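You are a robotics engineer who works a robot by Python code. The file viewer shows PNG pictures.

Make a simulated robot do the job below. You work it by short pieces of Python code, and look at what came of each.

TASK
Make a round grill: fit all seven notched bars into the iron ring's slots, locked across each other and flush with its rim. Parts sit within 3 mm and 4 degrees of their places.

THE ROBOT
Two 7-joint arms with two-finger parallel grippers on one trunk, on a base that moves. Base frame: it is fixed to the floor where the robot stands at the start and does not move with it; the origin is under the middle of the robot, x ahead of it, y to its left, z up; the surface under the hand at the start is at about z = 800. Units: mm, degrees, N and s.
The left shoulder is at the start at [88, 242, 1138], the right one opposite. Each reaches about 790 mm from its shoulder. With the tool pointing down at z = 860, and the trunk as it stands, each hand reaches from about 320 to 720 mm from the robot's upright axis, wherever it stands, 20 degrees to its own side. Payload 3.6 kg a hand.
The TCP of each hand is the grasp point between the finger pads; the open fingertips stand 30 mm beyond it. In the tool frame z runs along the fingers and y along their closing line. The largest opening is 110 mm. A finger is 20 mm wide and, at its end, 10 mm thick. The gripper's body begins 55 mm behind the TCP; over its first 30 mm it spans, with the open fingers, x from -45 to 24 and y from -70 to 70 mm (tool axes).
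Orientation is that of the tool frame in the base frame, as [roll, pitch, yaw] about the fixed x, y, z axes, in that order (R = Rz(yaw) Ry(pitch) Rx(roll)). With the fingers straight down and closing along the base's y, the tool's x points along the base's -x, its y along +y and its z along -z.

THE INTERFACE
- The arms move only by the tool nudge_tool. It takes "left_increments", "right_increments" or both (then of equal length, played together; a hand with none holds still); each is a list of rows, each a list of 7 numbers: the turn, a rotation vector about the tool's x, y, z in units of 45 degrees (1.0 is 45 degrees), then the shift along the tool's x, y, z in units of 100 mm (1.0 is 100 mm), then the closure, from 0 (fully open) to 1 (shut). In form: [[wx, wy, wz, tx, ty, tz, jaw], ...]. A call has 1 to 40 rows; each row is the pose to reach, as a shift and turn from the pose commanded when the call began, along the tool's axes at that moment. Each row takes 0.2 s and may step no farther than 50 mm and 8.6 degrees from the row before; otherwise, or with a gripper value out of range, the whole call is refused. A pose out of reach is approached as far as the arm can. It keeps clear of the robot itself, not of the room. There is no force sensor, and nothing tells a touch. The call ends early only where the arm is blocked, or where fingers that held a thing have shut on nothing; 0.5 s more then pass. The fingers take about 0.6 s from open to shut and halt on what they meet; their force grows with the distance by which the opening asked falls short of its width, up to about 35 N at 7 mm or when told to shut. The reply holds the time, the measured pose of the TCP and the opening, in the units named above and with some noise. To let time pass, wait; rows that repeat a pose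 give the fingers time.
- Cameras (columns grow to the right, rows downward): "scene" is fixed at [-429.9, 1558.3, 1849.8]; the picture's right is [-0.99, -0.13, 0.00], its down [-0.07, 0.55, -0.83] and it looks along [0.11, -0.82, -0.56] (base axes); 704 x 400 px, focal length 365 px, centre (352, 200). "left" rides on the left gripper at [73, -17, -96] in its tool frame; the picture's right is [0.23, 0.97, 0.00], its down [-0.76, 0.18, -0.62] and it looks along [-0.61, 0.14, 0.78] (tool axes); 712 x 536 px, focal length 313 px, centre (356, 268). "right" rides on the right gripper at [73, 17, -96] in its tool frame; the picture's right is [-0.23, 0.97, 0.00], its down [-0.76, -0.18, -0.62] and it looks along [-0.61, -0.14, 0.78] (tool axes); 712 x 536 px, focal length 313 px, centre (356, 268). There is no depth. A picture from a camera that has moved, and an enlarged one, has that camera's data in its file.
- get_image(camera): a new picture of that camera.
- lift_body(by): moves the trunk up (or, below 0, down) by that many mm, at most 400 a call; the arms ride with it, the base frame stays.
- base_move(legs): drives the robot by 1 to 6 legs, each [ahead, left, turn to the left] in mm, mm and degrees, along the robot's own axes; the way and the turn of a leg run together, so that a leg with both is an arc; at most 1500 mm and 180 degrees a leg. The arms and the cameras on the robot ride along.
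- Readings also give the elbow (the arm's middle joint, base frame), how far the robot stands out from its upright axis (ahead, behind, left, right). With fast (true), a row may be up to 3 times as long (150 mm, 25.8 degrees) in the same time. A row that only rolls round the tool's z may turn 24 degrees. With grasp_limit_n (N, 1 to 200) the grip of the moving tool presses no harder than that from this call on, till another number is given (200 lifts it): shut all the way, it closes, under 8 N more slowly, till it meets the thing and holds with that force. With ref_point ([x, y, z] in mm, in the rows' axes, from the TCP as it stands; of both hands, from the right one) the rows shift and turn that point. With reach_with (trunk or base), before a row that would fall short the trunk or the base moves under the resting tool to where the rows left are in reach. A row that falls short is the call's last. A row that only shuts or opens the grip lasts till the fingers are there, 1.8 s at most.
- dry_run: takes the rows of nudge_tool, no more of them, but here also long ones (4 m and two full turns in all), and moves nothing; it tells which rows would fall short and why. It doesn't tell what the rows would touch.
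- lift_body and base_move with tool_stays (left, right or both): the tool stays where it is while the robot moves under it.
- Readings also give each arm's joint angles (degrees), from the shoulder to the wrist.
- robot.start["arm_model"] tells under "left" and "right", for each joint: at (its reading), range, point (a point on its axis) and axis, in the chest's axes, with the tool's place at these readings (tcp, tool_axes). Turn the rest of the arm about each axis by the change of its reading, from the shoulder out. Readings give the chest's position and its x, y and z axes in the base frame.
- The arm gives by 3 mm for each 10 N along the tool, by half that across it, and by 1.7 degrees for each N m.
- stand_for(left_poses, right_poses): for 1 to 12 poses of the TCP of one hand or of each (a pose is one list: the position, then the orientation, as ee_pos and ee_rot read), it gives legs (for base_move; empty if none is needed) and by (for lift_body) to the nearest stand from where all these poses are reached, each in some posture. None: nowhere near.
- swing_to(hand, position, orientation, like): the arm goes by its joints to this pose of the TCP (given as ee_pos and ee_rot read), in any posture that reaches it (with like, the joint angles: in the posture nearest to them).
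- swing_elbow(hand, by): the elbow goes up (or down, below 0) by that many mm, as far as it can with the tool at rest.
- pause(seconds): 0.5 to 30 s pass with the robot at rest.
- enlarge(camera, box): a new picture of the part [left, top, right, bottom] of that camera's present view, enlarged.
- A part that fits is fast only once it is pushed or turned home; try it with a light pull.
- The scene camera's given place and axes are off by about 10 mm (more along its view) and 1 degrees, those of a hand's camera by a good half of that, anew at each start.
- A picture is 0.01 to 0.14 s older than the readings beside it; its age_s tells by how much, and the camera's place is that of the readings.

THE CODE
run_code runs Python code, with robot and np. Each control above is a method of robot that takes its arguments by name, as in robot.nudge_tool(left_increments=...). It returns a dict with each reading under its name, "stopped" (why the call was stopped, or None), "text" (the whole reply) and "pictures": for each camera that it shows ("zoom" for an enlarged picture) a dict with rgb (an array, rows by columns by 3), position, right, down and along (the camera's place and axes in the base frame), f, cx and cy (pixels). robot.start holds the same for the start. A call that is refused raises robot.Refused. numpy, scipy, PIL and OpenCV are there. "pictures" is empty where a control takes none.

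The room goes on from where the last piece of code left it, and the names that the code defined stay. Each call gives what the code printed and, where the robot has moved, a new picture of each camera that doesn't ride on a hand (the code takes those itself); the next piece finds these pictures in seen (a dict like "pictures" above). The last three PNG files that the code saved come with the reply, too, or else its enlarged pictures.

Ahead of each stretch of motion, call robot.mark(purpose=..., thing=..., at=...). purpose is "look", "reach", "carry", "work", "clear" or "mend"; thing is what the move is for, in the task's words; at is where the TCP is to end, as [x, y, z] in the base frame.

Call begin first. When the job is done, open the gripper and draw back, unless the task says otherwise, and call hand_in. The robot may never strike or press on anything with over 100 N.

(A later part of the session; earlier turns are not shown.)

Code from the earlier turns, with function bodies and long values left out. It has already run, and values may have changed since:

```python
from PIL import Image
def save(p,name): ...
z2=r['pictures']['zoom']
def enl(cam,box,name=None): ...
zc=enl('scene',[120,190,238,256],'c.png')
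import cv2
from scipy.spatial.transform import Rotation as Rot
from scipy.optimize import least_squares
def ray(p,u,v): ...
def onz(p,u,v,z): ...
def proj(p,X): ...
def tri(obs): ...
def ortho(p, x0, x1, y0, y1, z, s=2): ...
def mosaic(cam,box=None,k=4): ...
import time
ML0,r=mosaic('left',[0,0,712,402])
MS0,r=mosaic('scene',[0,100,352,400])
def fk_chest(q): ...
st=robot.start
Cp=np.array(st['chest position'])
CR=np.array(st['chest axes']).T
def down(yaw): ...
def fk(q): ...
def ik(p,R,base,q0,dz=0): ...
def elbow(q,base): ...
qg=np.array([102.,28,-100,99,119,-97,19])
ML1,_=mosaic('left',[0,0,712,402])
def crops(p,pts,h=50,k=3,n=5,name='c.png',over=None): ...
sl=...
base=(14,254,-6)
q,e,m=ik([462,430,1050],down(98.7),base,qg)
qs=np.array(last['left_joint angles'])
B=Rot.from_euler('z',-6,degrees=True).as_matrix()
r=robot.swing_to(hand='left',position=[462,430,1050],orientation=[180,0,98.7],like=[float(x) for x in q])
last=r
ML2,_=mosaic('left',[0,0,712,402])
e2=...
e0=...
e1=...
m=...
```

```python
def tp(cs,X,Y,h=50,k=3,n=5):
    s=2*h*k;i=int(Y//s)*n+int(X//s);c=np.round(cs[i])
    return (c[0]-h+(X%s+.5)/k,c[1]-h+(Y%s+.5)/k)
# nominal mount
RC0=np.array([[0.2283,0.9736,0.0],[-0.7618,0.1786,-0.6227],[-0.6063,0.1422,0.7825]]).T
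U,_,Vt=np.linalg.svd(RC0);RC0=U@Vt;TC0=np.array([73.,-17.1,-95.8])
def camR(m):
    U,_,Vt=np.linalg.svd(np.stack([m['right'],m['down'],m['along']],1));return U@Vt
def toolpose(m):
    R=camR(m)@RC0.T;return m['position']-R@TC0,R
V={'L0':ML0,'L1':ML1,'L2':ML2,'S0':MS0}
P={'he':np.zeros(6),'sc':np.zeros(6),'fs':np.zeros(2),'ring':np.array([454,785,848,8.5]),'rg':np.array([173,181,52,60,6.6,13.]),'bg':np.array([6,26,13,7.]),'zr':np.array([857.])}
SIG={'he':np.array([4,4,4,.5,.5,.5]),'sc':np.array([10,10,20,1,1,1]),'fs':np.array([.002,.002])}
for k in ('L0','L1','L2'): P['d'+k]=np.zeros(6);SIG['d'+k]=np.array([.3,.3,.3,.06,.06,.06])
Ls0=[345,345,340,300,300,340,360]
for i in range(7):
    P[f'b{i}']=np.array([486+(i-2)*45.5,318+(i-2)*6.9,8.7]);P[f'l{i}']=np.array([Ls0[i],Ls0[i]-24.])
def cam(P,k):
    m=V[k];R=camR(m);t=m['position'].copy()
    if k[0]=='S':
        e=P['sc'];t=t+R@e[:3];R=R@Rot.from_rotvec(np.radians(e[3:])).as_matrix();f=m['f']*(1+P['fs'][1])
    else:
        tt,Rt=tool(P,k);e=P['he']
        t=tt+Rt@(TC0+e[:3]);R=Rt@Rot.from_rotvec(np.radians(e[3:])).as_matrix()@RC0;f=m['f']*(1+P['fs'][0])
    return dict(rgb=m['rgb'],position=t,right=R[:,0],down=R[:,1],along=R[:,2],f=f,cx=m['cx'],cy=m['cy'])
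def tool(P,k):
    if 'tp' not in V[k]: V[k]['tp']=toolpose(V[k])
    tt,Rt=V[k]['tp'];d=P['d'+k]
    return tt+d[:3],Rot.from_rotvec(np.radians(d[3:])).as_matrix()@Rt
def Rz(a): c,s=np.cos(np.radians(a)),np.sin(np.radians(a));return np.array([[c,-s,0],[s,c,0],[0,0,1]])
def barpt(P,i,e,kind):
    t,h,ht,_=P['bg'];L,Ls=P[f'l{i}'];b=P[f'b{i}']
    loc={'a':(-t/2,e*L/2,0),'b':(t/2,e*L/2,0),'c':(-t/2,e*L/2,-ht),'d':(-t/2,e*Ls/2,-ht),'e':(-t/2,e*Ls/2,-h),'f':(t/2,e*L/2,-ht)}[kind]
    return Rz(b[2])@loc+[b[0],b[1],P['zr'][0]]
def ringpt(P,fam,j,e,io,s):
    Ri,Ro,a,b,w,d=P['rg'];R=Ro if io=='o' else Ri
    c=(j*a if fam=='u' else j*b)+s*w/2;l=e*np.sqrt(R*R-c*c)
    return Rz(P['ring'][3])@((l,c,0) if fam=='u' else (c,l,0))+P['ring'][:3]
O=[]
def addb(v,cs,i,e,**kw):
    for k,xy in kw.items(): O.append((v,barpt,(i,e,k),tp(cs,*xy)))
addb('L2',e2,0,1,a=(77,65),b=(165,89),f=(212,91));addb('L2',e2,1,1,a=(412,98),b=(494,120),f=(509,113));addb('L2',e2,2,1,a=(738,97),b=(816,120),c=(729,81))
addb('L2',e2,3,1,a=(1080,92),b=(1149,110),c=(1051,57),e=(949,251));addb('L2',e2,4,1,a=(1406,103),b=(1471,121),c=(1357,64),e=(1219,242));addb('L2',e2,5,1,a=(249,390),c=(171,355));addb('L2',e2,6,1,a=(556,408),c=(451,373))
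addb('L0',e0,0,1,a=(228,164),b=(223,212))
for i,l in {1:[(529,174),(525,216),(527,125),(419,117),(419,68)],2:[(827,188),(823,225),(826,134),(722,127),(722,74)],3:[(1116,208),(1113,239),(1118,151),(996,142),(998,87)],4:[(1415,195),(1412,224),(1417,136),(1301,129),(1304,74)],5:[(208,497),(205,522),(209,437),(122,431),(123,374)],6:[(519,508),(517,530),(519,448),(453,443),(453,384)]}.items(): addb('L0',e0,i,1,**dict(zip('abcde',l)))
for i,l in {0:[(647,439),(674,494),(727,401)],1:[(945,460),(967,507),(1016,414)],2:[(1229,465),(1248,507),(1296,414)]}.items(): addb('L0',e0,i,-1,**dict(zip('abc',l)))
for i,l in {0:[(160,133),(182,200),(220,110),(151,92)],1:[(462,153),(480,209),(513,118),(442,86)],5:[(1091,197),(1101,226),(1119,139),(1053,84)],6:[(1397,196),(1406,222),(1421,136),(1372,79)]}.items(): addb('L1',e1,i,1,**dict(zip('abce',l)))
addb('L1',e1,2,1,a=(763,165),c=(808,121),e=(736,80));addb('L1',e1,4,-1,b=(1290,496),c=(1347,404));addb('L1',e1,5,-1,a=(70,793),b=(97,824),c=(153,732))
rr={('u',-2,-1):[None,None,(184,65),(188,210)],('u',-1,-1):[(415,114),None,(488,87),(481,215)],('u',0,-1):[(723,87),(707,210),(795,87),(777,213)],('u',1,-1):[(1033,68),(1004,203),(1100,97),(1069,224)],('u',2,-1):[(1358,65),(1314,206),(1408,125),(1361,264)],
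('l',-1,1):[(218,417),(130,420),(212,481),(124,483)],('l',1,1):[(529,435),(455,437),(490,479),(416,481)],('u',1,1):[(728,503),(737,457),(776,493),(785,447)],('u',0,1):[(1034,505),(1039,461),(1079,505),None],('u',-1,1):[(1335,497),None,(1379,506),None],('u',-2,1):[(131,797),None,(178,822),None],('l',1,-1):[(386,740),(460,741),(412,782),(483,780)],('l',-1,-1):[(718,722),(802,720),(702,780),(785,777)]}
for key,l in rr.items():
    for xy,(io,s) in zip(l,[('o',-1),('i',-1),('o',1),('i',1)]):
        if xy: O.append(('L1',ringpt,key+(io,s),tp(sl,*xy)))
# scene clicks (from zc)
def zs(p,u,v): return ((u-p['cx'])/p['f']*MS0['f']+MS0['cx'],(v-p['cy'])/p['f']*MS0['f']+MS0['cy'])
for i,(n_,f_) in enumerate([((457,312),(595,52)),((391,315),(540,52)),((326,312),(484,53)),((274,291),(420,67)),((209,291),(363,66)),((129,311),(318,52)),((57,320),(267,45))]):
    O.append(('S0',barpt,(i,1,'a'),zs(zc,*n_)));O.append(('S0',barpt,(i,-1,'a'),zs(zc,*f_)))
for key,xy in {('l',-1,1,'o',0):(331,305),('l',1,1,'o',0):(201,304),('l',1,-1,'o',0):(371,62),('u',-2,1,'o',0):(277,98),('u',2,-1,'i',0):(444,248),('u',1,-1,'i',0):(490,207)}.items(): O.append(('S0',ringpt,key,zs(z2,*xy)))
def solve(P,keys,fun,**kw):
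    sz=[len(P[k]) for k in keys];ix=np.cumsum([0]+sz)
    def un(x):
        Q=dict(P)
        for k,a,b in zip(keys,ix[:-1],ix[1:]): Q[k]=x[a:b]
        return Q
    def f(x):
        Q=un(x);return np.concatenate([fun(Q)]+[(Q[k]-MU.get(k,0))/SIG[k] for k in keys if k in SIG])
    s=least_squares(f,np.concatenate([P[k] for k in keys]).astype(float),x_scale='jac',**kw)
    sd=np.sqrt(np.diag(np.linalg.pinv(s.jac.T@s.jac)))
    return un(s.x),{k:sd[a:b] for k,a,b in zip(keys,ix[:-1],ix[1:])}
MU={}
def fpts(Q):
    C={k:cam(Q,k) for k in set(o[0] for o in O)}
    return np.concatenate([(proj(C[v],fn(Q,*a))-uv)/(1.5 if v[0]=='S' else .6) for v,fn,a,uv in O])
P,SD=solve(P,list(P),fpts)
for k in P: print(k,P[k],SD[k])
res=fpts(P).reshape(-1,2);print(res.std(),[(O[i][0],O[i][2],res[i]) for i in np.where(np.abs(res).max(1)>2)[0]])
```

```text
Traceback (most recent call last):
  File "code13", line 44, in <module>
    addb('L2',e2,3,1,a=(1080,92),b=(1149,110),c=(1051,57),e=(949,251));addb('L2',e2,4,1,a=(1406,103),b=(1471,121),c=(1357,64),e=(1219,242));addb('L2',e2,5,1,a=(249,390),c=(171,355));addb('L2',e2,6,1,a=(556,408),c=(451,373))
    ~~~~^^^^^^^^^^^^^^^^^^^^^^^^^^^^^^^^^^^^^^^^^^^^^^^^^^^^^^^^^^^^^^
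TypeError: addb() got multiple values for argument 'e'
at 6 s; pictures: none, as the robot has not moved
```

```python
O=[]
def addb(v,cs,i,end,**kw):
    for k,xy in kw.items(): O.append((v,barpt,(i,end,k),tp(cs,*xy)))
addb('L2',e2,0,1,a=(77,65),b=(165,89),f=(212,91));addb('L2',e2,1,1,a=(412,98),b=(494,120),f=(509,113));addb('L2',e2,2,1,a=(738,97),b=(816,120),c=(729,81))
addb('L2',e2,3,1,a=(1080,92),b=(1149,110),c=(1051,57),e=(949,251));addb('L2',e2,4,1,a=(1406,103),b=(1471,121),c=(1357,64),e=(1219,242));addb('L2',e2,5,1,a=(249,390),c=(171,355));addb('L2',e2,6,1,a=(556,408),c=(451,373))
addb('L0',e0,0,1,a=(228,164),b=(223,212))
for i,l in {1:[(529,174),(525,216),(527,125),(419,117),(419,68)],2:[(827,188),(823,225),(826,134),(722,127),(722,74)],3:[(1116,208),(1113,239),(1118,151),(996,142),(998,87)],4:[(1415,195),(1412,224),(1417,136),(1301,129),(1304,74)],5:[(208,497),(205,522),(209,437),(122,431),(123,374)],6:[(519,508),(517,530),(519,448),(453,443),(453,384)]}.items(): addb('L0',e0,i,1,**dict(zip('abcde',l)))
for i,l in {0:[(647,439),(674,494),(727,401)],1:[(945,460),(967,507),(1016,414)],2:[(1229,465),(1248,507),(1296,414)]}.items(): addb('L0',e0,i,-1,**dict(zip('abc',l)))
for i,l in {0:[(160,133),(182,200),(220,110),(151,92)],1:[(462,153),(480,209),(513,118),(442,86)],5:[(1091,197),(1101,226),(1119,139),(1053,84)],6:[(1397,196),(1406,222),(1421,136),(1372,79)]}.items(): addb('L1',e1,i,1,**dict(zip('abce',l)))
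addb('L1',e1,2,1,a=(763,165),c=(808,121),e=(736,80));addb('L1',e1,4,-1,b=(1290,496),c=(1347,404));addb('L1',e1,5,-1,a=(70,793),b=(97,824),c=(153,732))
rr={('u',-2,-1):[None,None,(184,65),(188,210)],('u',-1,-1):[(415,114),None,(488,87),(481,215)],('u',0,-1):[(723,87),(707,210),(795,87),(777,213)],('u',1,-1):[(1033,68),(1004,203),(1100,97),(1069,224)],('u',2,-1):[(1358,65),(1314,206),(1408,125),(1361,264)],
('l',-1,1):[(218,417),(130,420),(212,481),(124,483)],('l',1,1):[(529,435),(455,437),(490,479),(416,481)],('u',1,1):[(728,503),(737,457),(776,493),(785,447)],('u',0,1):[(1034,505),(1039,461),(1079,505),None],('u',-1,1):[(1335,497),None,(1379,506),None],('u',-2,1):[(131,797),None,(178,822),None],('l',1,-1):[(386,740),(460,741),(412,782),(483,780)],('l',-1,-1):[(718,722),(802,720),(702,780),(785,777)]}
for key,l in rr.items():
    for xy,(io,s) in zip(l,[('o',-1),('i',-1),('o',1),('i',1)]):
        if xy: O.append(('L1',ringpt,key+(io,s),tp(sl,*xy)))
def zs(p,u,v): return ((u-p['cx'])/p['f']*MS0['f']+MS0['cx'],(v-p['cy'])/p['f']*MS0['f']+MS0['cy'])
for i,(n_,f_) in enumerate([((457,312),(595,52)),((391,315),(540,52)),((326,312),(484,53)),((274,291),(420,67)),((209,291),(363,66)),((129,311),(318,52)),((57,320),(267,45))]):
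    O.append(('S0',barpt,(i,1,'a'),zs(zc,*n_)));O.append(('S0',barpt,(i,-1,'a'),zs(zc,*f_)))
for key,xy in {('l',-1,1,'o',0):(331,305),('l',1,1,'o',0):(201,304),('l',1,-1,'o',0):(371,62),('u',-2,1,'o',0):(277,98),('u',2,-1,'i',0):(444,248),('u',1,-1,'i',0):(490,207)}.items(): O.append(('S0',ringpt,key,zs(z2,*xy)))
MU={}
def solve(P,keys,fun,**kw):
    sz=[len(P[k]) for k in keys];ix=np.cumsum([0]+sz)
    def un(x):
        Q=dict(P)
        for k,a,b in zip(keys,ix[:-1],ix[1:]): Q[k]=x[a:b]
        return Q
    def f(x):
        Q=un(x);return np.concatenate([fun(Q)]+[(Q[k]-MU.get(k,0))/SIG[k] for k in keys if k in SIG])
    s=least_squares(f,np.concatenate([P[k] for k in keys]).astype(float),x_scale='jac',**kw)
    sd=np.sqrt(np.diag(np.linalg.pinv(s.jac.T@s.jac)))
    return un(s.x),{k:sd[a:b] for k,a,b in zip(keys,ix[:-1],ix[1:])}
def fpts(Q):
    C={k:cam(Q,k) for k in set(o[0] for o in O)}
    return np.concatenate([(proj(C[v],fn(Q,*a))-uv)/(1.5 if v[0]=='S' else .6) for v,fn,a,uv in O])
P,SD=solve(P,list(P),fpts)
for k in P: print(k,P[k],SD[k])
res=fpts(P).reshape(-1,2);print(res.std(),[(O[i][0],O[i][2],res[i]) for i in np.where(np.abs(res).max(1)>2)[0]])
```

```text
code14:31: RuntimeWarning: invalid value encountered in sqrt
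  sd=np.sqrt(np.diag(np.linalg.pinv(s.jac.T@s.jac)))
he [-3.6   0.65 -1.28 -0.13 -0.16  0.85] [0.59 0.59 3.83 0.06 0.05 0.12]
sc [-14.52  12.15 -15.34   1.13   0.57  -0.43] [5.51 5.69 6.73 0.15 0.17 0.21]
fs [ 0. -0.] [0. 0.]
ring [454.75 780.19 859.63   7.87] [1.05 1.05 4.14 0.12]
rg [    168.73     176.58      51.61      59.54       5.77 -263876.37] [0.73 0.77 0.22 0.27 0.06  nan]
bg [     4.98     23.58     11.72 445002.06] [0.05 0.15 0.08 0.  ]
zr [866.1] [3.92]
dL0 [ 0.18 -0.06  0.15  0.01 -0.07  0.01] [0.29 0.29 0.27 0.06 0.05 0.04]
dL1 [-0.19  0.08 -0.21  0.01  0.07 -0.02] [0.29 0.29 0.24 0.05 0.05 0.04]
dL2 [-0.   -0.04  0.07 -0.    0.01 -0.  ] [0.3  0.3  0.25 0.06 0.05 0.04]
b0 [392.81 303.98   7.92] [0.51 0.55 0.13]
l0 [342.99 319.76] [1.05 1.05]
b1 [438.26 310.32   7.93] [0.58 0.56 0.13]
l1 [342.93 319.44] [1.05 1.01]
b2 [483.6  316.73   7.92] [0.67 0.59 0.14]
l2 [337.8  313.48] [1.04 1.  ]
b3 [528.74 323.23   7.83] [1.16 1.72 0.35]
l3 [292.94 262.07] [3.43 3.43]
b4 [574.4  329.19   7.93] [0.77 0.7  0.12]
l4 [293.69 262.9 ] [0.79 0.74]
b5 [619.7  335.81   7.88] [0.86 0.78 0.12]
l5 [337.36 313.08] [0.89 0.87]
b6 [666.   341.3    8.12] [1.67 1.95 0.41]
l6 [358.3  338.61] [3.91 3.9 ]
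0.7892741360627299 [('L0', (0, -1, 'c'), array([2.34, 0.1 ])), ('L1', ('u', -2, -1, 'o', 1), array([1.8 , 5.61])), ('L1', ('u', 0, -1, 'i', -1), array([-1.97,  2.69])), ('L1', ('u', 1, -1, 'i', -1), array([-0.41, -2.29])), ('S0', ('l', 1, 1, 'o', 0), array([2.85, 0.13])), ('S0', ('l', 1, -1, 'o', 0), array([ 3.2 , -0.08])), ('S0', ('u', -2, 1, 'o', 0), array([-3.23,  1.83])), ('S0', ('u', 2, -1, 'i', 0), array([-2.7 ,  0.82]))]
at 6 s; pictures: none, as the robot has not moved
```

```python
from scipy.ndimage import map_coordinates
from scipy.spatial import cKDTree
P['rg'][5]=12;P['bg'][3]=5.8;P['rh']=np.array([40.]);P['np']=np.array([51.8,59.8])
LOW=(2,5)
def notches(P,i): return (np.arange(-2,3)*P['np'][0] if i in LOW else np.array([-1,1])*P['np'][1])
def bar_edges_loc(P,i):
    t,h,ht,nw=P['bg'];L,Ls=P[f'l{i}'];ns=notches(P,i);c=1.0
    pr=[(-L/2,0)]
    if i in LOW:
        for n in ns: pr+=[(n-nw/2-c,0),(n-nw/2,-c),(n-nw/2,-h/2),(n+nw/2,-h/2),(n+nw/2,-c),(n+nw/2+c,0)]
    pr+=[(L/2,0),(L/2,-ht),(Ls/2,-ht),(Ls/2,-h)]
    if i not in LOW:
        for n in ns[::-1]: pr+=[(n+nw/2+c,-h),(n+nw/2,-h+c),(n+nw/2,-h/2),(n-nw/2,-h/2),(n-nw/2,-h+c),(n-nw/2-c,-h)]
    pr+=[(-Ls/2,-h),(-Ls/2,-ht),(-L/2,-ht)]
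    pr=np.array(pr);A=np.c_[np.full(len(pr),-t/2),pr];B=A+[t,0,0]
    return np.concatenate([np.stack([A,np.roll(A,-1,0)],1),np.stack([B,np.roll(B,-1,0)],1),np.stack([A,B],1)])
def bar_in(P,i,X,m=0.03):
    t,h,ht,nw=P['bg'];L,Ls=P[f'l{i}'];x,y,z=X[...,0],X[...,1],X[...,2]
    ins=(abs(x)<t/2-m)&(z<-m)&(((z>-ht+m)&(abs(y)<L/2-m))|((z>-h+m)&(abs(y)<Ls/2-m)))
    for n in notches(P,i): ins&=~((abs(y-n)<nw/2+m)&((z>-h/2-m) if i in LOW else (z<-h/2+m)))
    return ins
SL=[('u',j,e) for j in range(-2,3) for e in(-1,1)]+[('l',j,e) for j in(-1,1) for e in(-1,1)]
def ring_edges_loc(P):
    Ri,Ro,a,b,w,d=P['rg'];E=[];dz=np.array([0,0,-d])
    for fam,j,e in SL:
        q={}
        for io,R in(('i',Ri),('o',Ro)):
            for s in(-1,1):
                c=(j*a if fam=='u' else j*b)+s*w/2;l=e*np.sqrt(R*R-c*c);q[io,s]=np.array((l,c,0) if fam=='u' else (c,l,0))
        for s in(-1,1):
            E+=[(q['i',s],q['o',s]),(q['i',s],q['i',s]+dz),(q['o',s],q['o',s]+dz)]
        E+=[(q[io,-1]+dz,q[io,1]+dz) for io in 'io']
    E=[np.array(E)];th=np.radians(np.arange(0,361,3))
    for R in(Ri,Ro):
        for z in(0,-P['rh'][0]):
            c=np.c_[R*np.cos(th),R*np.sin(th),np.full(len(th),z)];E.append(np.stack([c[:-1],c[1:]],1))
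    return np.concatenate(E)
def ring_in(P,X,m=0.03):
    Ri,Ro,a,b,w,d=P['rg'];x,y,z=X[...,0],X[...,1],X[...,2];r=np.hypot(x,y)
    ins=(r>Ri+m)&(r<Ro-.1)&(z<-m)&(z>-P['rh'][0]-5)
    slot=(abs(abs(x)-b)<w/2+m)|(abs(y-a*np.clip(np.round(y/a),-2,2))<w/2+m)
    return ins&~(slot&(z>-d-m))
def E6(v): return Rot.from_euler('xyz',v[3:],degrees=True).as_matrix(),v[:3]
def opose(P,o,v):
    if o[0]=='ring': return Rz(P['ring'][3]),P['ring'][:3]
    if o[0]=='rack': b=P[f'b{o[1]}'];return Rz(b[2]),np.array([b[0],b[1],P['zr'][0]])
    if o[0]=='free': return E6(P[o[2]])
    if o[0]=='held':
        tt,Rt=tool(P,o[3] if len(o)>3 else v);G=Rt@down(90).T;R,t=E6(P[o[2]]);return G@R,tt+G@t
def oedges(P,o,v):
    R,t=opose(P,o,v);return (ring_edges_loc(P) if o[0]=='ring' else bar_edges_loc(P,o[1]))@R.T+t
def oin(P,o,v,X):
    R,t=opose(P,o,v);Y=(X-t)@R
    return ring_in(P,Y) if o[0]=='ring' else bar_in(P,o[1],Y)
def prep(v):
    m=V[v]
    if 'bad' in m: return
    im=m['rgb'];f=cv2.GaussianBlur(im.astype(np.float32),(0,0),3)
    bad=((f[...,1]>f[...,0]*1.0+1)&((f[...,1]>f[...,2]*1.17)|(f[...,1]>f[...,0]*1.17)))|(im.max(2)==0)
    bad=cv2.dilate(cv2.morphologyEx(bad.astype(np.uint8),cv2.MORPH_OPEN,np.ones((9,9))),np.ones((17,17)))
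    W,H=(704,400) if v[0]=='S' else (712,536)
    for x in range(W,im.shape[1],W): bad[:,x-5:x+5]=1
    for y in range(H,im.shape[0],H): bad[y-5:y+5]=1
    m['bad']=bad>0;m['sm']=cv2.GaussianBlur(im,(0,0),0.8)
def visible(P,v,objs,step=4):
    C=cam(P,v);prep(v);H,W=V[v]['bad'].shape;S=[]
    for oi,o in enumerate(objs):
        E=oedges(P,o,v)
        for ei,(a,b) in enumerate(E):
            l=np.linalg.norm(b-a);dist=max(60,min(np.linalg.norm(x-C['position']) for x in(a,b,(a+b)/2)))
            n=max(1,int(l*C['f']/dist/step));s=(np.arange(n)+.5)/n
            S.append(np.c_[np.full(n,oi),np.full(n,ei),s,a+s[:,None]*(b-a),np.tile((b-a)/l,(n,1)),np.full(n,l)])
    S=np.concatenate(S);X=S[:,3:6];uv=proj(C,X)
    ok=((X-C['position'])@C['along']>20)&(uv[:,0]>12)&(uv[:,0]<W-12)&(uv[:,1]>12)&(uv[:,1]<H-12);S=S[ok];uv=uv[ok]
    ok=~V[v]['bad'][uv[:,1].astype(int),uv[:,0].astype(int)]
    if v[0]=='L': ok&=uv[:,1]<1085+0.142*uv[:,0]
    S=S[ok];uv=uv[ok];X=S[:,3:6];D=C['position']-X;D/=np.linalg.norm(D,axis=1)[:,None]
    ts=np.r_[np.arange(.3,4,.5),np.arange(4,90,1.5)];Y=X[:,None]+D[:,None]*ts[None,:,None];hid=np.zeros(len(X),bool)
    for o in objs: hid|=oin(P,o,v,Y).any(1)
    return S[~hid],uv[~hid],C
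def match(P,v,objs,rad=4,step=4,thr=3.,sep=None):
    S,uv,C=visible(P,v,objs,step)
    T=proj(C,S[:,3:6]+S[:,6:9]*.2)-uv;ln=np.linalg.norm(T,axis=1);T/=ln[:,None];N=np.c_[-T[:,1],T[:,0]]
    ok=(S[:,9]>2)&(S[:,9]*ln*5>5)
    tr=cKDTree(uv);sep=sep or rad+1.5
    for a,b in tr.query_pairs(sep+1):
        if (S[a,0]!=S[b,0] or S[a,1]!=S[b,1]) and abs(T[a]@T[b])>.8 and (abs((uv[a]-uv[b])@N[a])>.4 or np.linalg.norm(S[a,3:6]-S[b,3:6])>6): ok[a]=ok[b]=False
    S,uv,T,N=S[ok],uv[ok],T[ok],N[ok]
    ds=np.arange(-rad-1,rad+1.01,.25);pr=0
    for tt in(-1.5,0,1.5):
        Q=(uv[:,None]+N[:,None]*ds[None,:,None]+T[:,None]*tt-.5)
        pr=pr+np.stack([map_coordinates(V[v]['sm'][...,c],[Q[...,1],Q[...,0]],order=1,output=np.float32) for c in range(3)],-1)/3
    g=np.linalg.norm(pr[:,8:]-pr[:,:-8],axis=2)/2/1.73;dd=ds[4:-4];k=g.argmax(1);gm=g.max(1)
    w=np.clip(g-0.7*gm[:,None],0,None)*(abs(dd[None]-dd[k][:,None])<2);off=(w*dd).sum(1)/(w.sum(1)+1e-9)
    ok=(gm>thr)&(k>1)&(k<len(dd)-2)
    S=S[ok];cnt={}
    for a in S: cnt[a[0],a[1]]=cnt.get((a[0],a[1]),0)+1
    wt=np.array([min(1,np.sqrt(12/cnt[a[0],a[1]]))*(0.25 if objs[int(a[0])][0]=='ring' and a[1]>=112 else 1) for a in S])
    return dict(v=v,objs=objs,oi=S[:,0].astype(int),ei=S[:,1].astype(int),s=S[:,2],uv=(uv+N*off[:,None])[ok],N=N[ok],w=wt)
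def eres(Q,M):
    C=cam(Q,M['v']);X=np.zeros((len(M['s']),3))
    for oi,o in enumerate(M['objs']):
        k=M['oi']==oi
        if k.any(): E=oedges(Q,o,M['v'])[M['ei'][k]];X[k]=E[:,0]+M['s'][k,None]*(E[:,1]-E[:,0])
    return ((proj(C,X)-M['uv'])*M['N']).sum(1)
def fit(P,keys,views,rads=(6,4,3,2.5),extra=None,verbose=True):
    for rad in rads:
        Ms=[match(P,v,o,rad) for v,o in views.items()]
        for it in range(2):
            Ws=[M['w']/np.sqrt(1+(eres(P,M)/(rad/3/(it+1)))**2)/0.5 for M in Ms]
            P,SD=solve(P,keys,lambda Q:np.concatenate([eres(Q,M)*w for M,w in zip(Ms,Ws)]+([extra(Q)] if extra else [])),max_nfev=4)
    if verbose: print({M['v']:(len(M['s']),round(float(np.median(abs(eres(P,M)))),2)) for M in Ms})
    return P,SD,Ms
def overlay(P,v,objs,box=None,k=1,name='a.png'):
    S,uv,C=visible(P,v,objs,step=4/k+1)
    im=V[v]['rgb']
    if box is None: box=[max(0,int(uv[:,0].min()-30)),max(0,int(uv[:,1].min()-30)),int(uv[:,0].max()+30),int(uv[:,1].max()+30)]
    t=cv2.resize(im[box[1]:box[3],box[0]:box[2]],None,fx=k,fy=k,interpolation=cv2.INTER_CUBIC)
    for p in (uv-box[:2])*k-.5: cv2.circle(t,tuple((p*16).astype(int)),10,(0,255,255),-1,cv2.LINE_AA,4)
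    if name: Image.fromarray(t).save(name)
    return t
RACK=[('rack',i) for i in range(7)];RING=[('ring',)]
views={'L0':RACK+RING,'L1':RACK+RING,'L2':RACK,'S0':RACK+RING}
t=time.time()
P,SD,Ms=fit(P,list(P),views,extra=lambda Q:fpts(Q)*.3);print(time.time()-t)
for k in P: print(k,P[k],SD[k])
overlay(P,'L0',RING,k=1.4,name='a.png');overlay(P,'S0',RING+RACK,k=2,name='b.png');_=overlay(P,'L2',RACK,k=1,name='c.png')
```

```text
{'L0': (4567, 0.13), 'L1': (4048, 0.14), 'L2': (5090, 0.15), 'S0': (983, 0.08)}
34.3675651550293
he [-3.91  0.53 -0.1  -0.15 -0.18  0.89] [0.4  0.4  3.78 0.04 0.04 0.11]
sc [-11.41   3.48 -16.72   0.9    0.55  -0.65] [2.64 3.31 3.55 0.02 0.1  0.07]
fs [-0. -0.] [0. 0.]
ring [455.72 780.23 857.41   7.85] [0.77 0.74 3.83 0.1 ]
rg [169.31 177.22  51.81  59.77   5.65  11.84] [0.29 0.31 0.09 0.11 0.02 0.06]
bg [ 5.15 23.9  11.88  5.65] [0.01 0.05 0.04 0.02]
zr [865.5] [3.82]
dL0 [ 0.16 -0.01  0.24 -0.   -0.05  0.  ] [0.29 0.29 0.18 0.04 0.04 0.03]
dL1 [-0.17  0.04 -0.29 -0.01  0.08 -0.  ] [0.29 0.28 0.18 0.04 0.04 0.03]
dL2 [-0.   -0.03  0.06 -0.03 -0.03 -0.02] [0.3  0.3  0.2  0.04 0.04 0.03]
b0 [392.73 304.02   7.86] [0.37 0.37 0.1 ]
l0 [342.6  319.02] [0.6  0.56]
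b1 [438.11 310.29   7.87] [0.39 0.39 0.1 ]
l1 [342.65 319.03] [0.6  0.56]
b2 [483.48 316.57   7.86] [0.43 0.44 0.1 ]
l2 [337.71 313.14] [0.59 0.55]
b3 [528.9  322.77   7.86] [0.48 0.49 0.1 ]
l3 [293.21 262.32] [0.52 0.47]
b4 [574.27 329.03   7.86] [0.53 0.55 0.1 ]
l4 [293.23 262.23] [0.52 0.46]
b5 [619.62 335.3    7.86] [0.6  0.61 0.1 ]
l5 [337.49 313.27] [0.59 0.55]
b6 [665.06 341.54   7.85] [0.66 0.68 0.1 ]
l6 [356.49 336.93] [0.62 0.59]
rh [35.63] [0.08]
np [51.76 59.74] [0.09 0.11]
at 6 s; pictures: a.png, b.png, c.png
```

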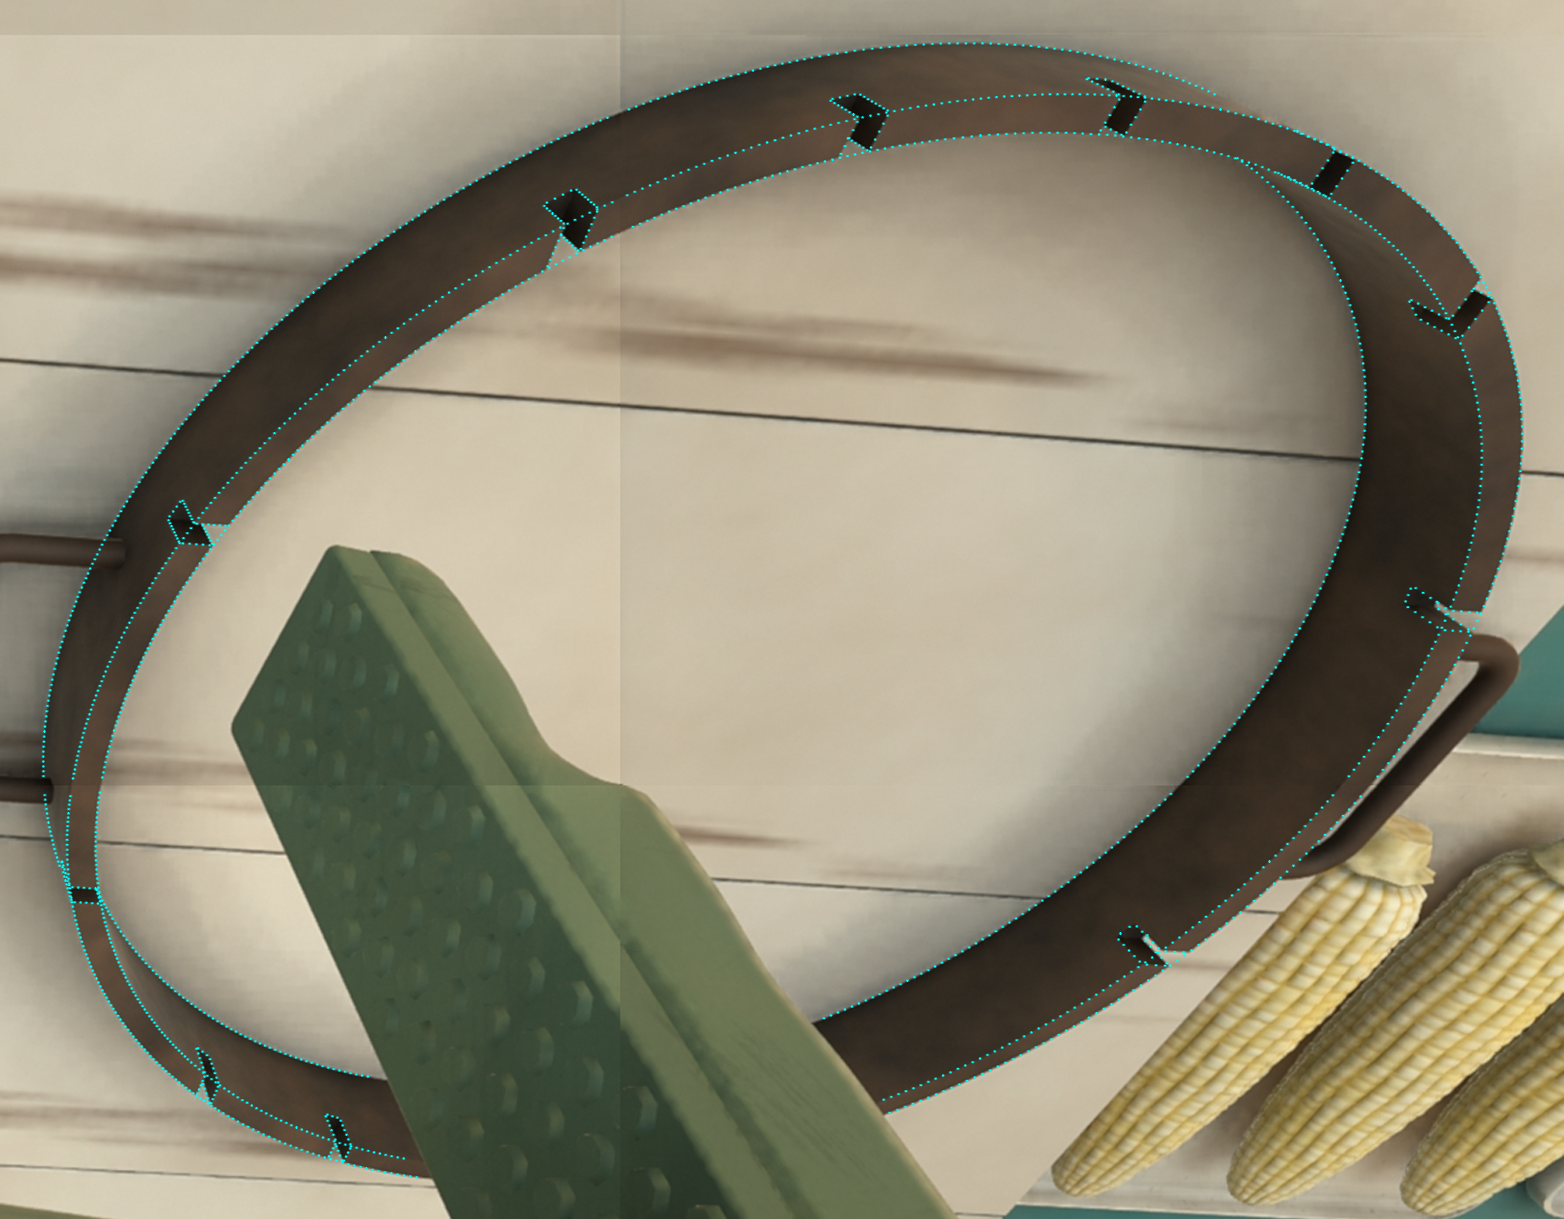

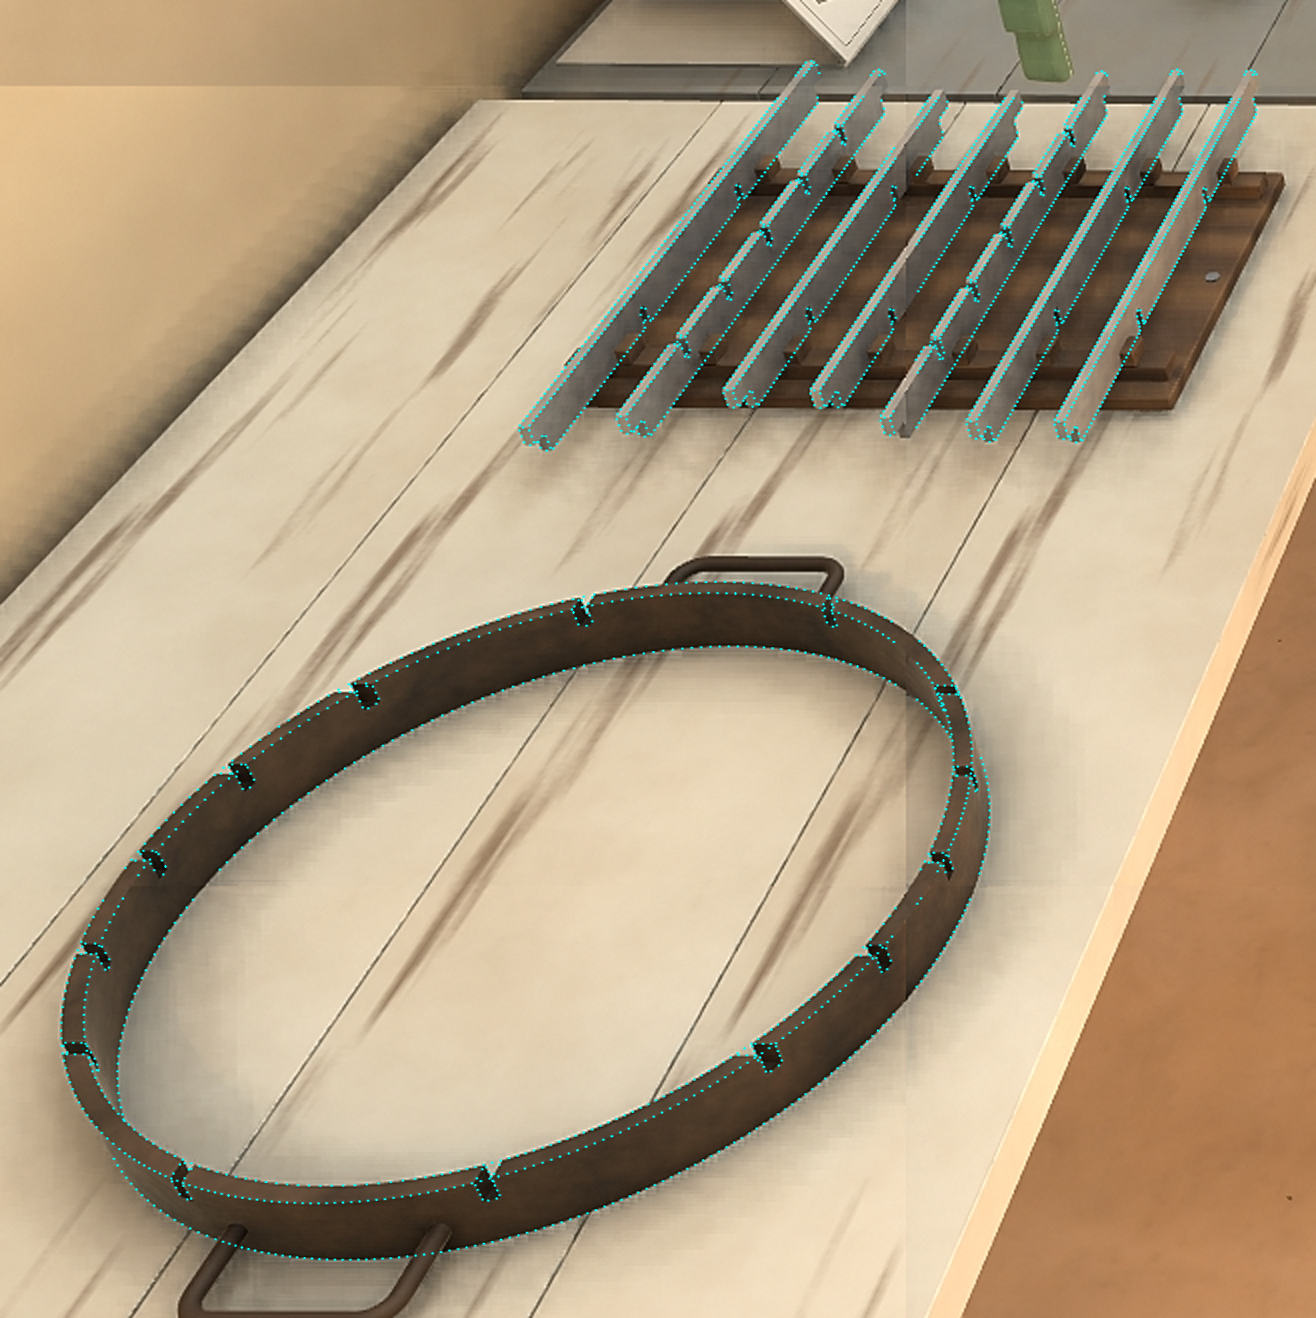

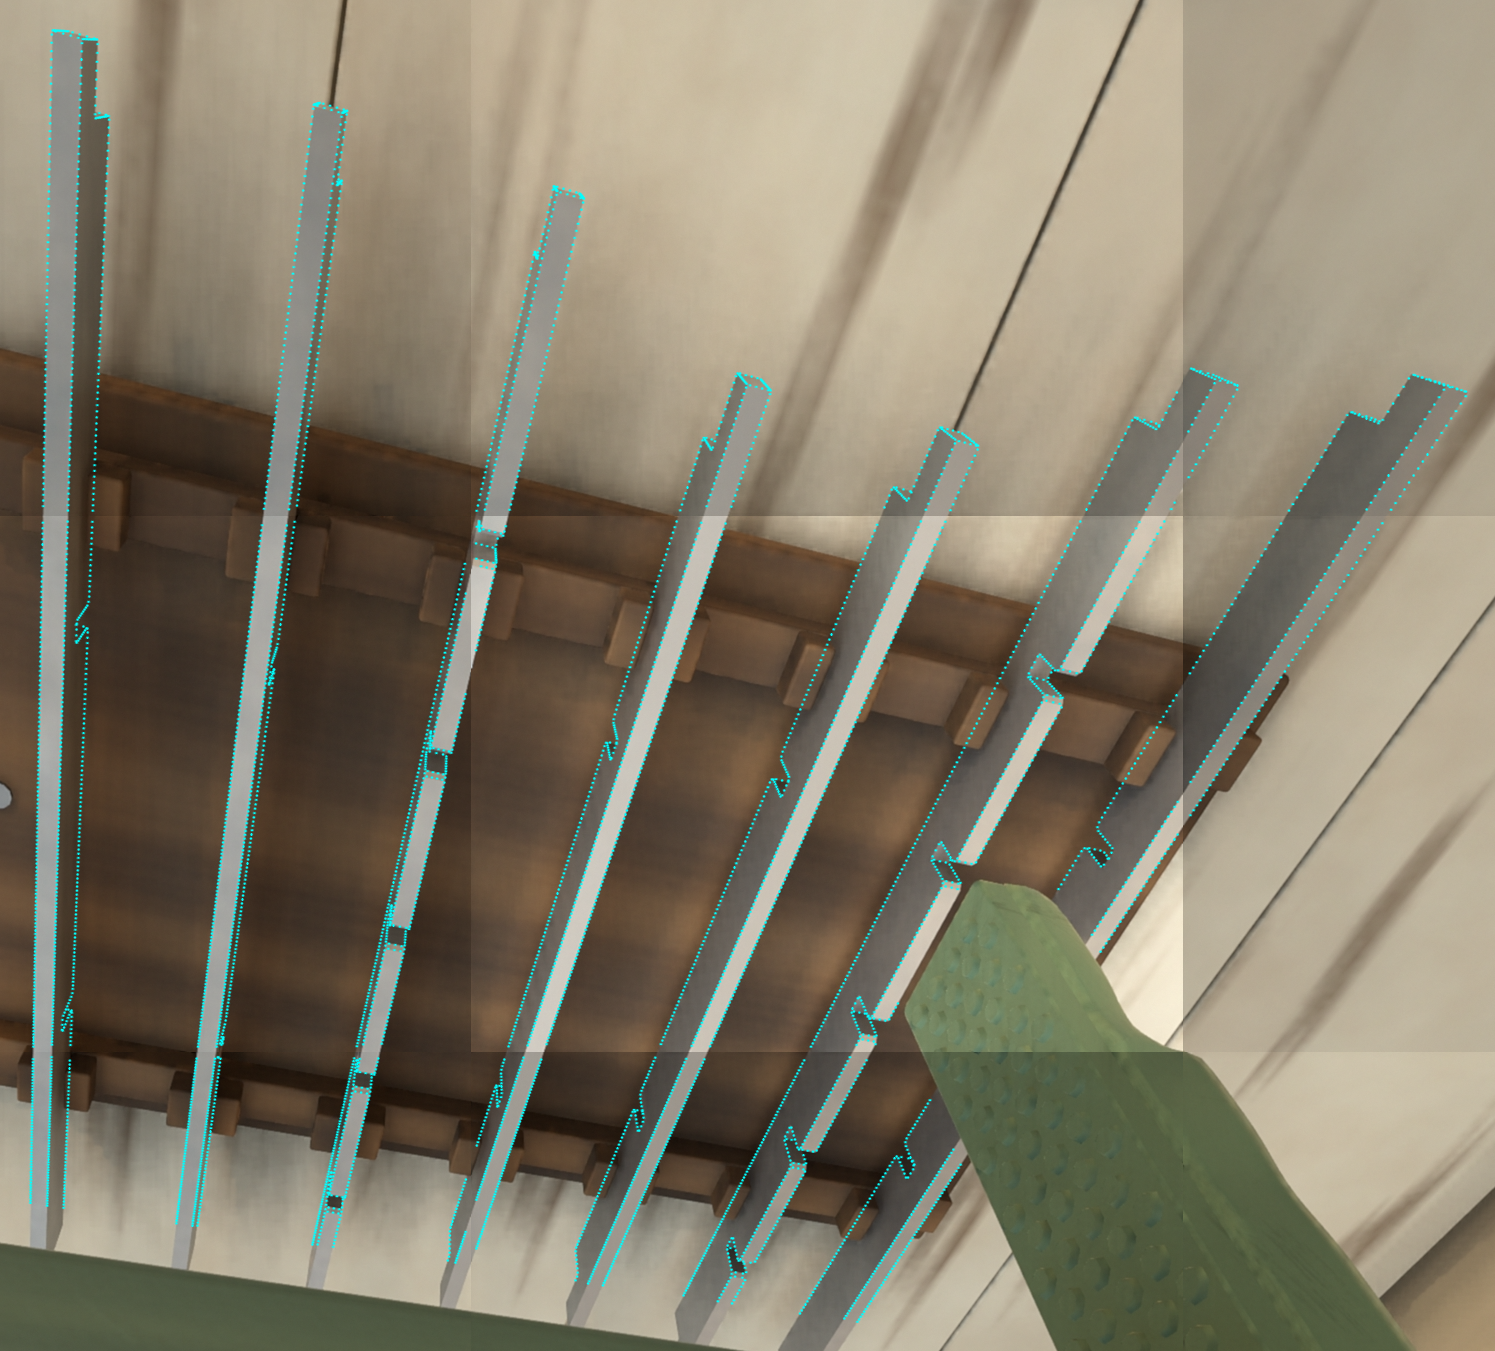

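```python
def camtool(P):
    e=P['he'];R=Rot.from_rotvec(np.radians(e[3:])).as_matrix()@RC0
    return dict(position=TC0+e[:3],right=R[:,0],down=R[:,1],along=R[:,2],f=1252.3*(1+P['fs'][0]),cx=1424,cy=1072)
CT=camtool(P)
for (u,v),y in [((937,694),-55),((939,858),-55),((1929,899),55),((1857,1031),55)]:
    o,d=ray(CT,u,v);print(o+d*(y-o[1])/d[1])
_=crops(ML2,[(937,694),(939,858),(1929,899),(1857,1031)],n=4,name='a.png')
# fingertips in the scene picture
C=cam(P,'S0');tt,Rt=tool(P,'L0')
segs=[(tt+Rt@[-10,y,30],tt+Rt@[10,y,30]) for y in(-65,-55,55,65)]
_=crops(C,[proj(C,tt+Rt@[0,y,25]) for y in(-60,60)],h=40,k=8,n=2,name='b.png',over=segs)
```

```text
[  8.76 -55.    30.34]
[-10.45 -55.    29.53]
[ 9.77 55.   26.57]
[-9.34 55.   26.65]
at 6 s; pictures: a.png, b.png
```

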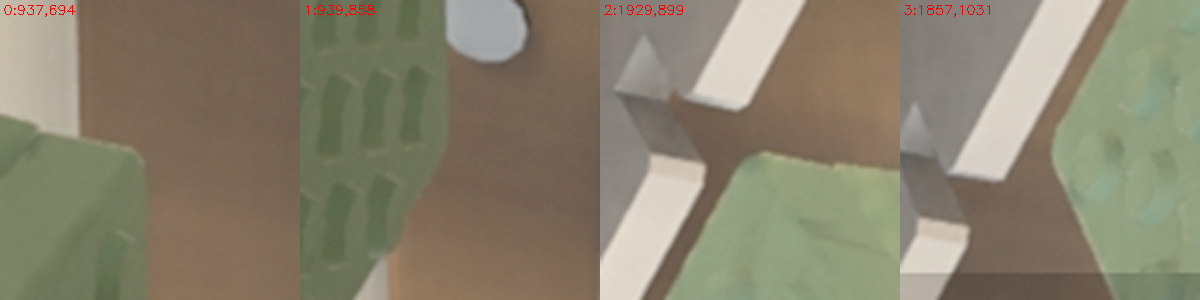

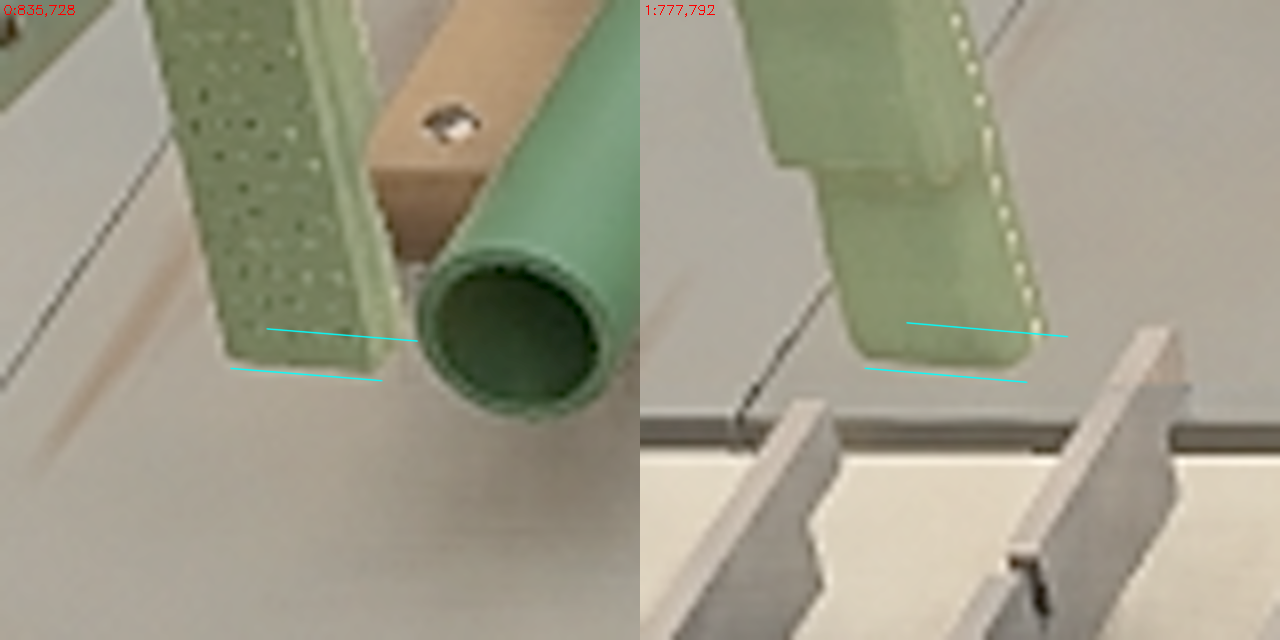

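```python
MU['he']=np.array([0,0,1.8,0,0,0]);SIG['he']=np.array([4,4,.3,.5,.5,.5])
P['he'][2]+=1.9;P['zr']-=1.9;P['ring'][2]-=1.9;P['sc'][:3]+=camR(MS0).T@[0,0,-1.9]
for k in('dL0','dL1'): SIG[k]=np.array([1,1,.5,.1,.1,.1])
cmd={'p':np.array([462.,430,1050]),'R':down(98.7),'j':0.}
LOG=[]
def rows_for(poses):
    return [[float(x) for x in np.r_[Rot.from_matrix(cmd['R'].T@R).as_rotvec(degrees=True)/45,cmd['R'].T@(np.array(p)-cmd['p'])/100,j]] for p,R,j in poses]
def play(poses,show=True,**kw):
    global last
    r=robot.nudge_tool(left_increments=rows_for(poses),**kw);last=r
    cmd['p'],cmd['R'],cmd['j']=np.array(poses[-1][0],float),poses[-1][1],poses[-1][2]
    if r['stopped']: print('STOPPED',r['text']);raise RuntimeError(r['stopped'])
    if show: status()
    return r
def status():
    pic=last['pictures'].get('left') or robot.get_image(camera='left')['pictures']['left']
    tt,Rt=toolpose(pic);dr=Rot.from_matrix(Rt@cmd['R'].T).as_rotvec(degrees=True)
    LOG.append((cmd['p'].copy(),cmd['R'].copy(),tt,Rt,last['left_ee_pos'],last['left_ee_rot']))
    print('t',last['clock'],'cmd',cmd['p'],'| cam-cmd',tt-cmd['p'],dr,'| read-cmd',np.array(last['left_ee_pos'])-cmd['p'],last['left_ee_rot'],'open',last['left_opening'],'q',np.round(last['left_joint angles']))
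    return tt,Rt
def path(pts,R1=None,j1=None,v=42,rspan=(0,1),jspan=(0,.6),blend=25,acc=16):
    # rounded polyline from the commanded pose, eased at both ends
    pts=[cmd['p']]+[np.array(p,float) for p in pts];R0=cmd['R'];R1=R0 if R1 is None else R1;j0=cmd['j'];j1=j0 if j1 is None else j1
    D=[pts[0]]
    for a,b,c in zip(pts[:-2],pts[1:-1],pts[2:]):
        l1,l2=np.linalg.norm(b-a),np.linalg.norm(c-b)
        p=b+(a-b)/l1*min(blend,l1*.45);q=b+(c-b)/l2*min(blend,l2*.45)
        D+=[(1-s)**2*p+2*s*(1-s)*b+s*s*q for s in np.linspace(0,1,9)]
    D=np.array(D+[pts[-1]]);S=np.r_[0,np.cumsum(np.linalg.norm(np.diff(D,axis=0),axis=1))];L=max(S[-1],1e-6)
    rv=Rot.from_matrix(R1@R0.T).as_rotvec();ang=np.degrees(np.linalg.norm(rv))
    if ang>0: v=min(v,8.3*L*(rspan[1]-rspan[0])/ang)
    n=1
    while True:
        k=np.arange(1,n+1);stp=np.minimum(v,acc*(np.minimum(k,n+1-k)-.4))
        if stp.sum()>=L: break
        n+=1
    ss=np.cumsum(stp)/stp.sum();fr=lambda s,sp:float(np.clip((s-sp[0])/(sp[1]-sp[0]),0,1))
    return [(np.array([np.interp(s*L,S,D[:,i]) for i in range(3)]),Rot.from_rotvec(rv*fr(s,rspan)).as_matrix()@R0,j0+(j1-j0)*fr(s,jspan)) for s in ss]
JO=1-28/110;GZ=7.
def gpose(i): b=P[f'b{i}'];return np.array([b[0],b[1],P['zr'][0]+GZ]),down(90+b[2])
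up=lambda z:np.array([0,0,z])
nv=[3,2]
def shot(box=[0,0,712,402]):
    m,_=mosaic('left',box);k=f'L{nv[0]}';nv[0]+=1;m['rd']={a:b for a,b in last.items() if a!='pictures'};m['cmd']=dict(cmd);V[k]=m
    P['d'+k]=np.zeros(6);SIG['d'+k]=np.array([.3,.3,.3,.06,.06,.06]);return k
def sshot(box=[40,170,216,370]):
    m,_=mosaic('scene',box);k=f'S{nv[1]}';nv[1]+=1;V[k]=m;return k
def show(k,name='b.png'): Image.fromarray(V[k]['rgb'][:1608]).resize((1424,804)).save(name)
g,Rg=gpose(2)
ps=path([g+up(70),g],Rg,JO)
print(robot.dry_run(left_increments=rows_for(ps))['text'])
robot.mark(purpose='reach',thing='first notched bar (notches up)',at=g.tolist())
r=play(ps);print(r['pictures'].keys())
k=shot();show(k);print(k)
```

```text
every row is in reach
t 8.1 cmd [483.48 316.57 870.6 ] | cam-cmd [0.83 0.31 0.38] [-0.07  0.24  0.15] | read-cmd [0.42 0.53 0.5 ] [-179.8, 0.0, 98.0] open 27.8 q [ 96.  32. -98. 108. 113. -97.  30.]
dict_keys([])
L3
at 8 s; pictures: scene, b.png
```

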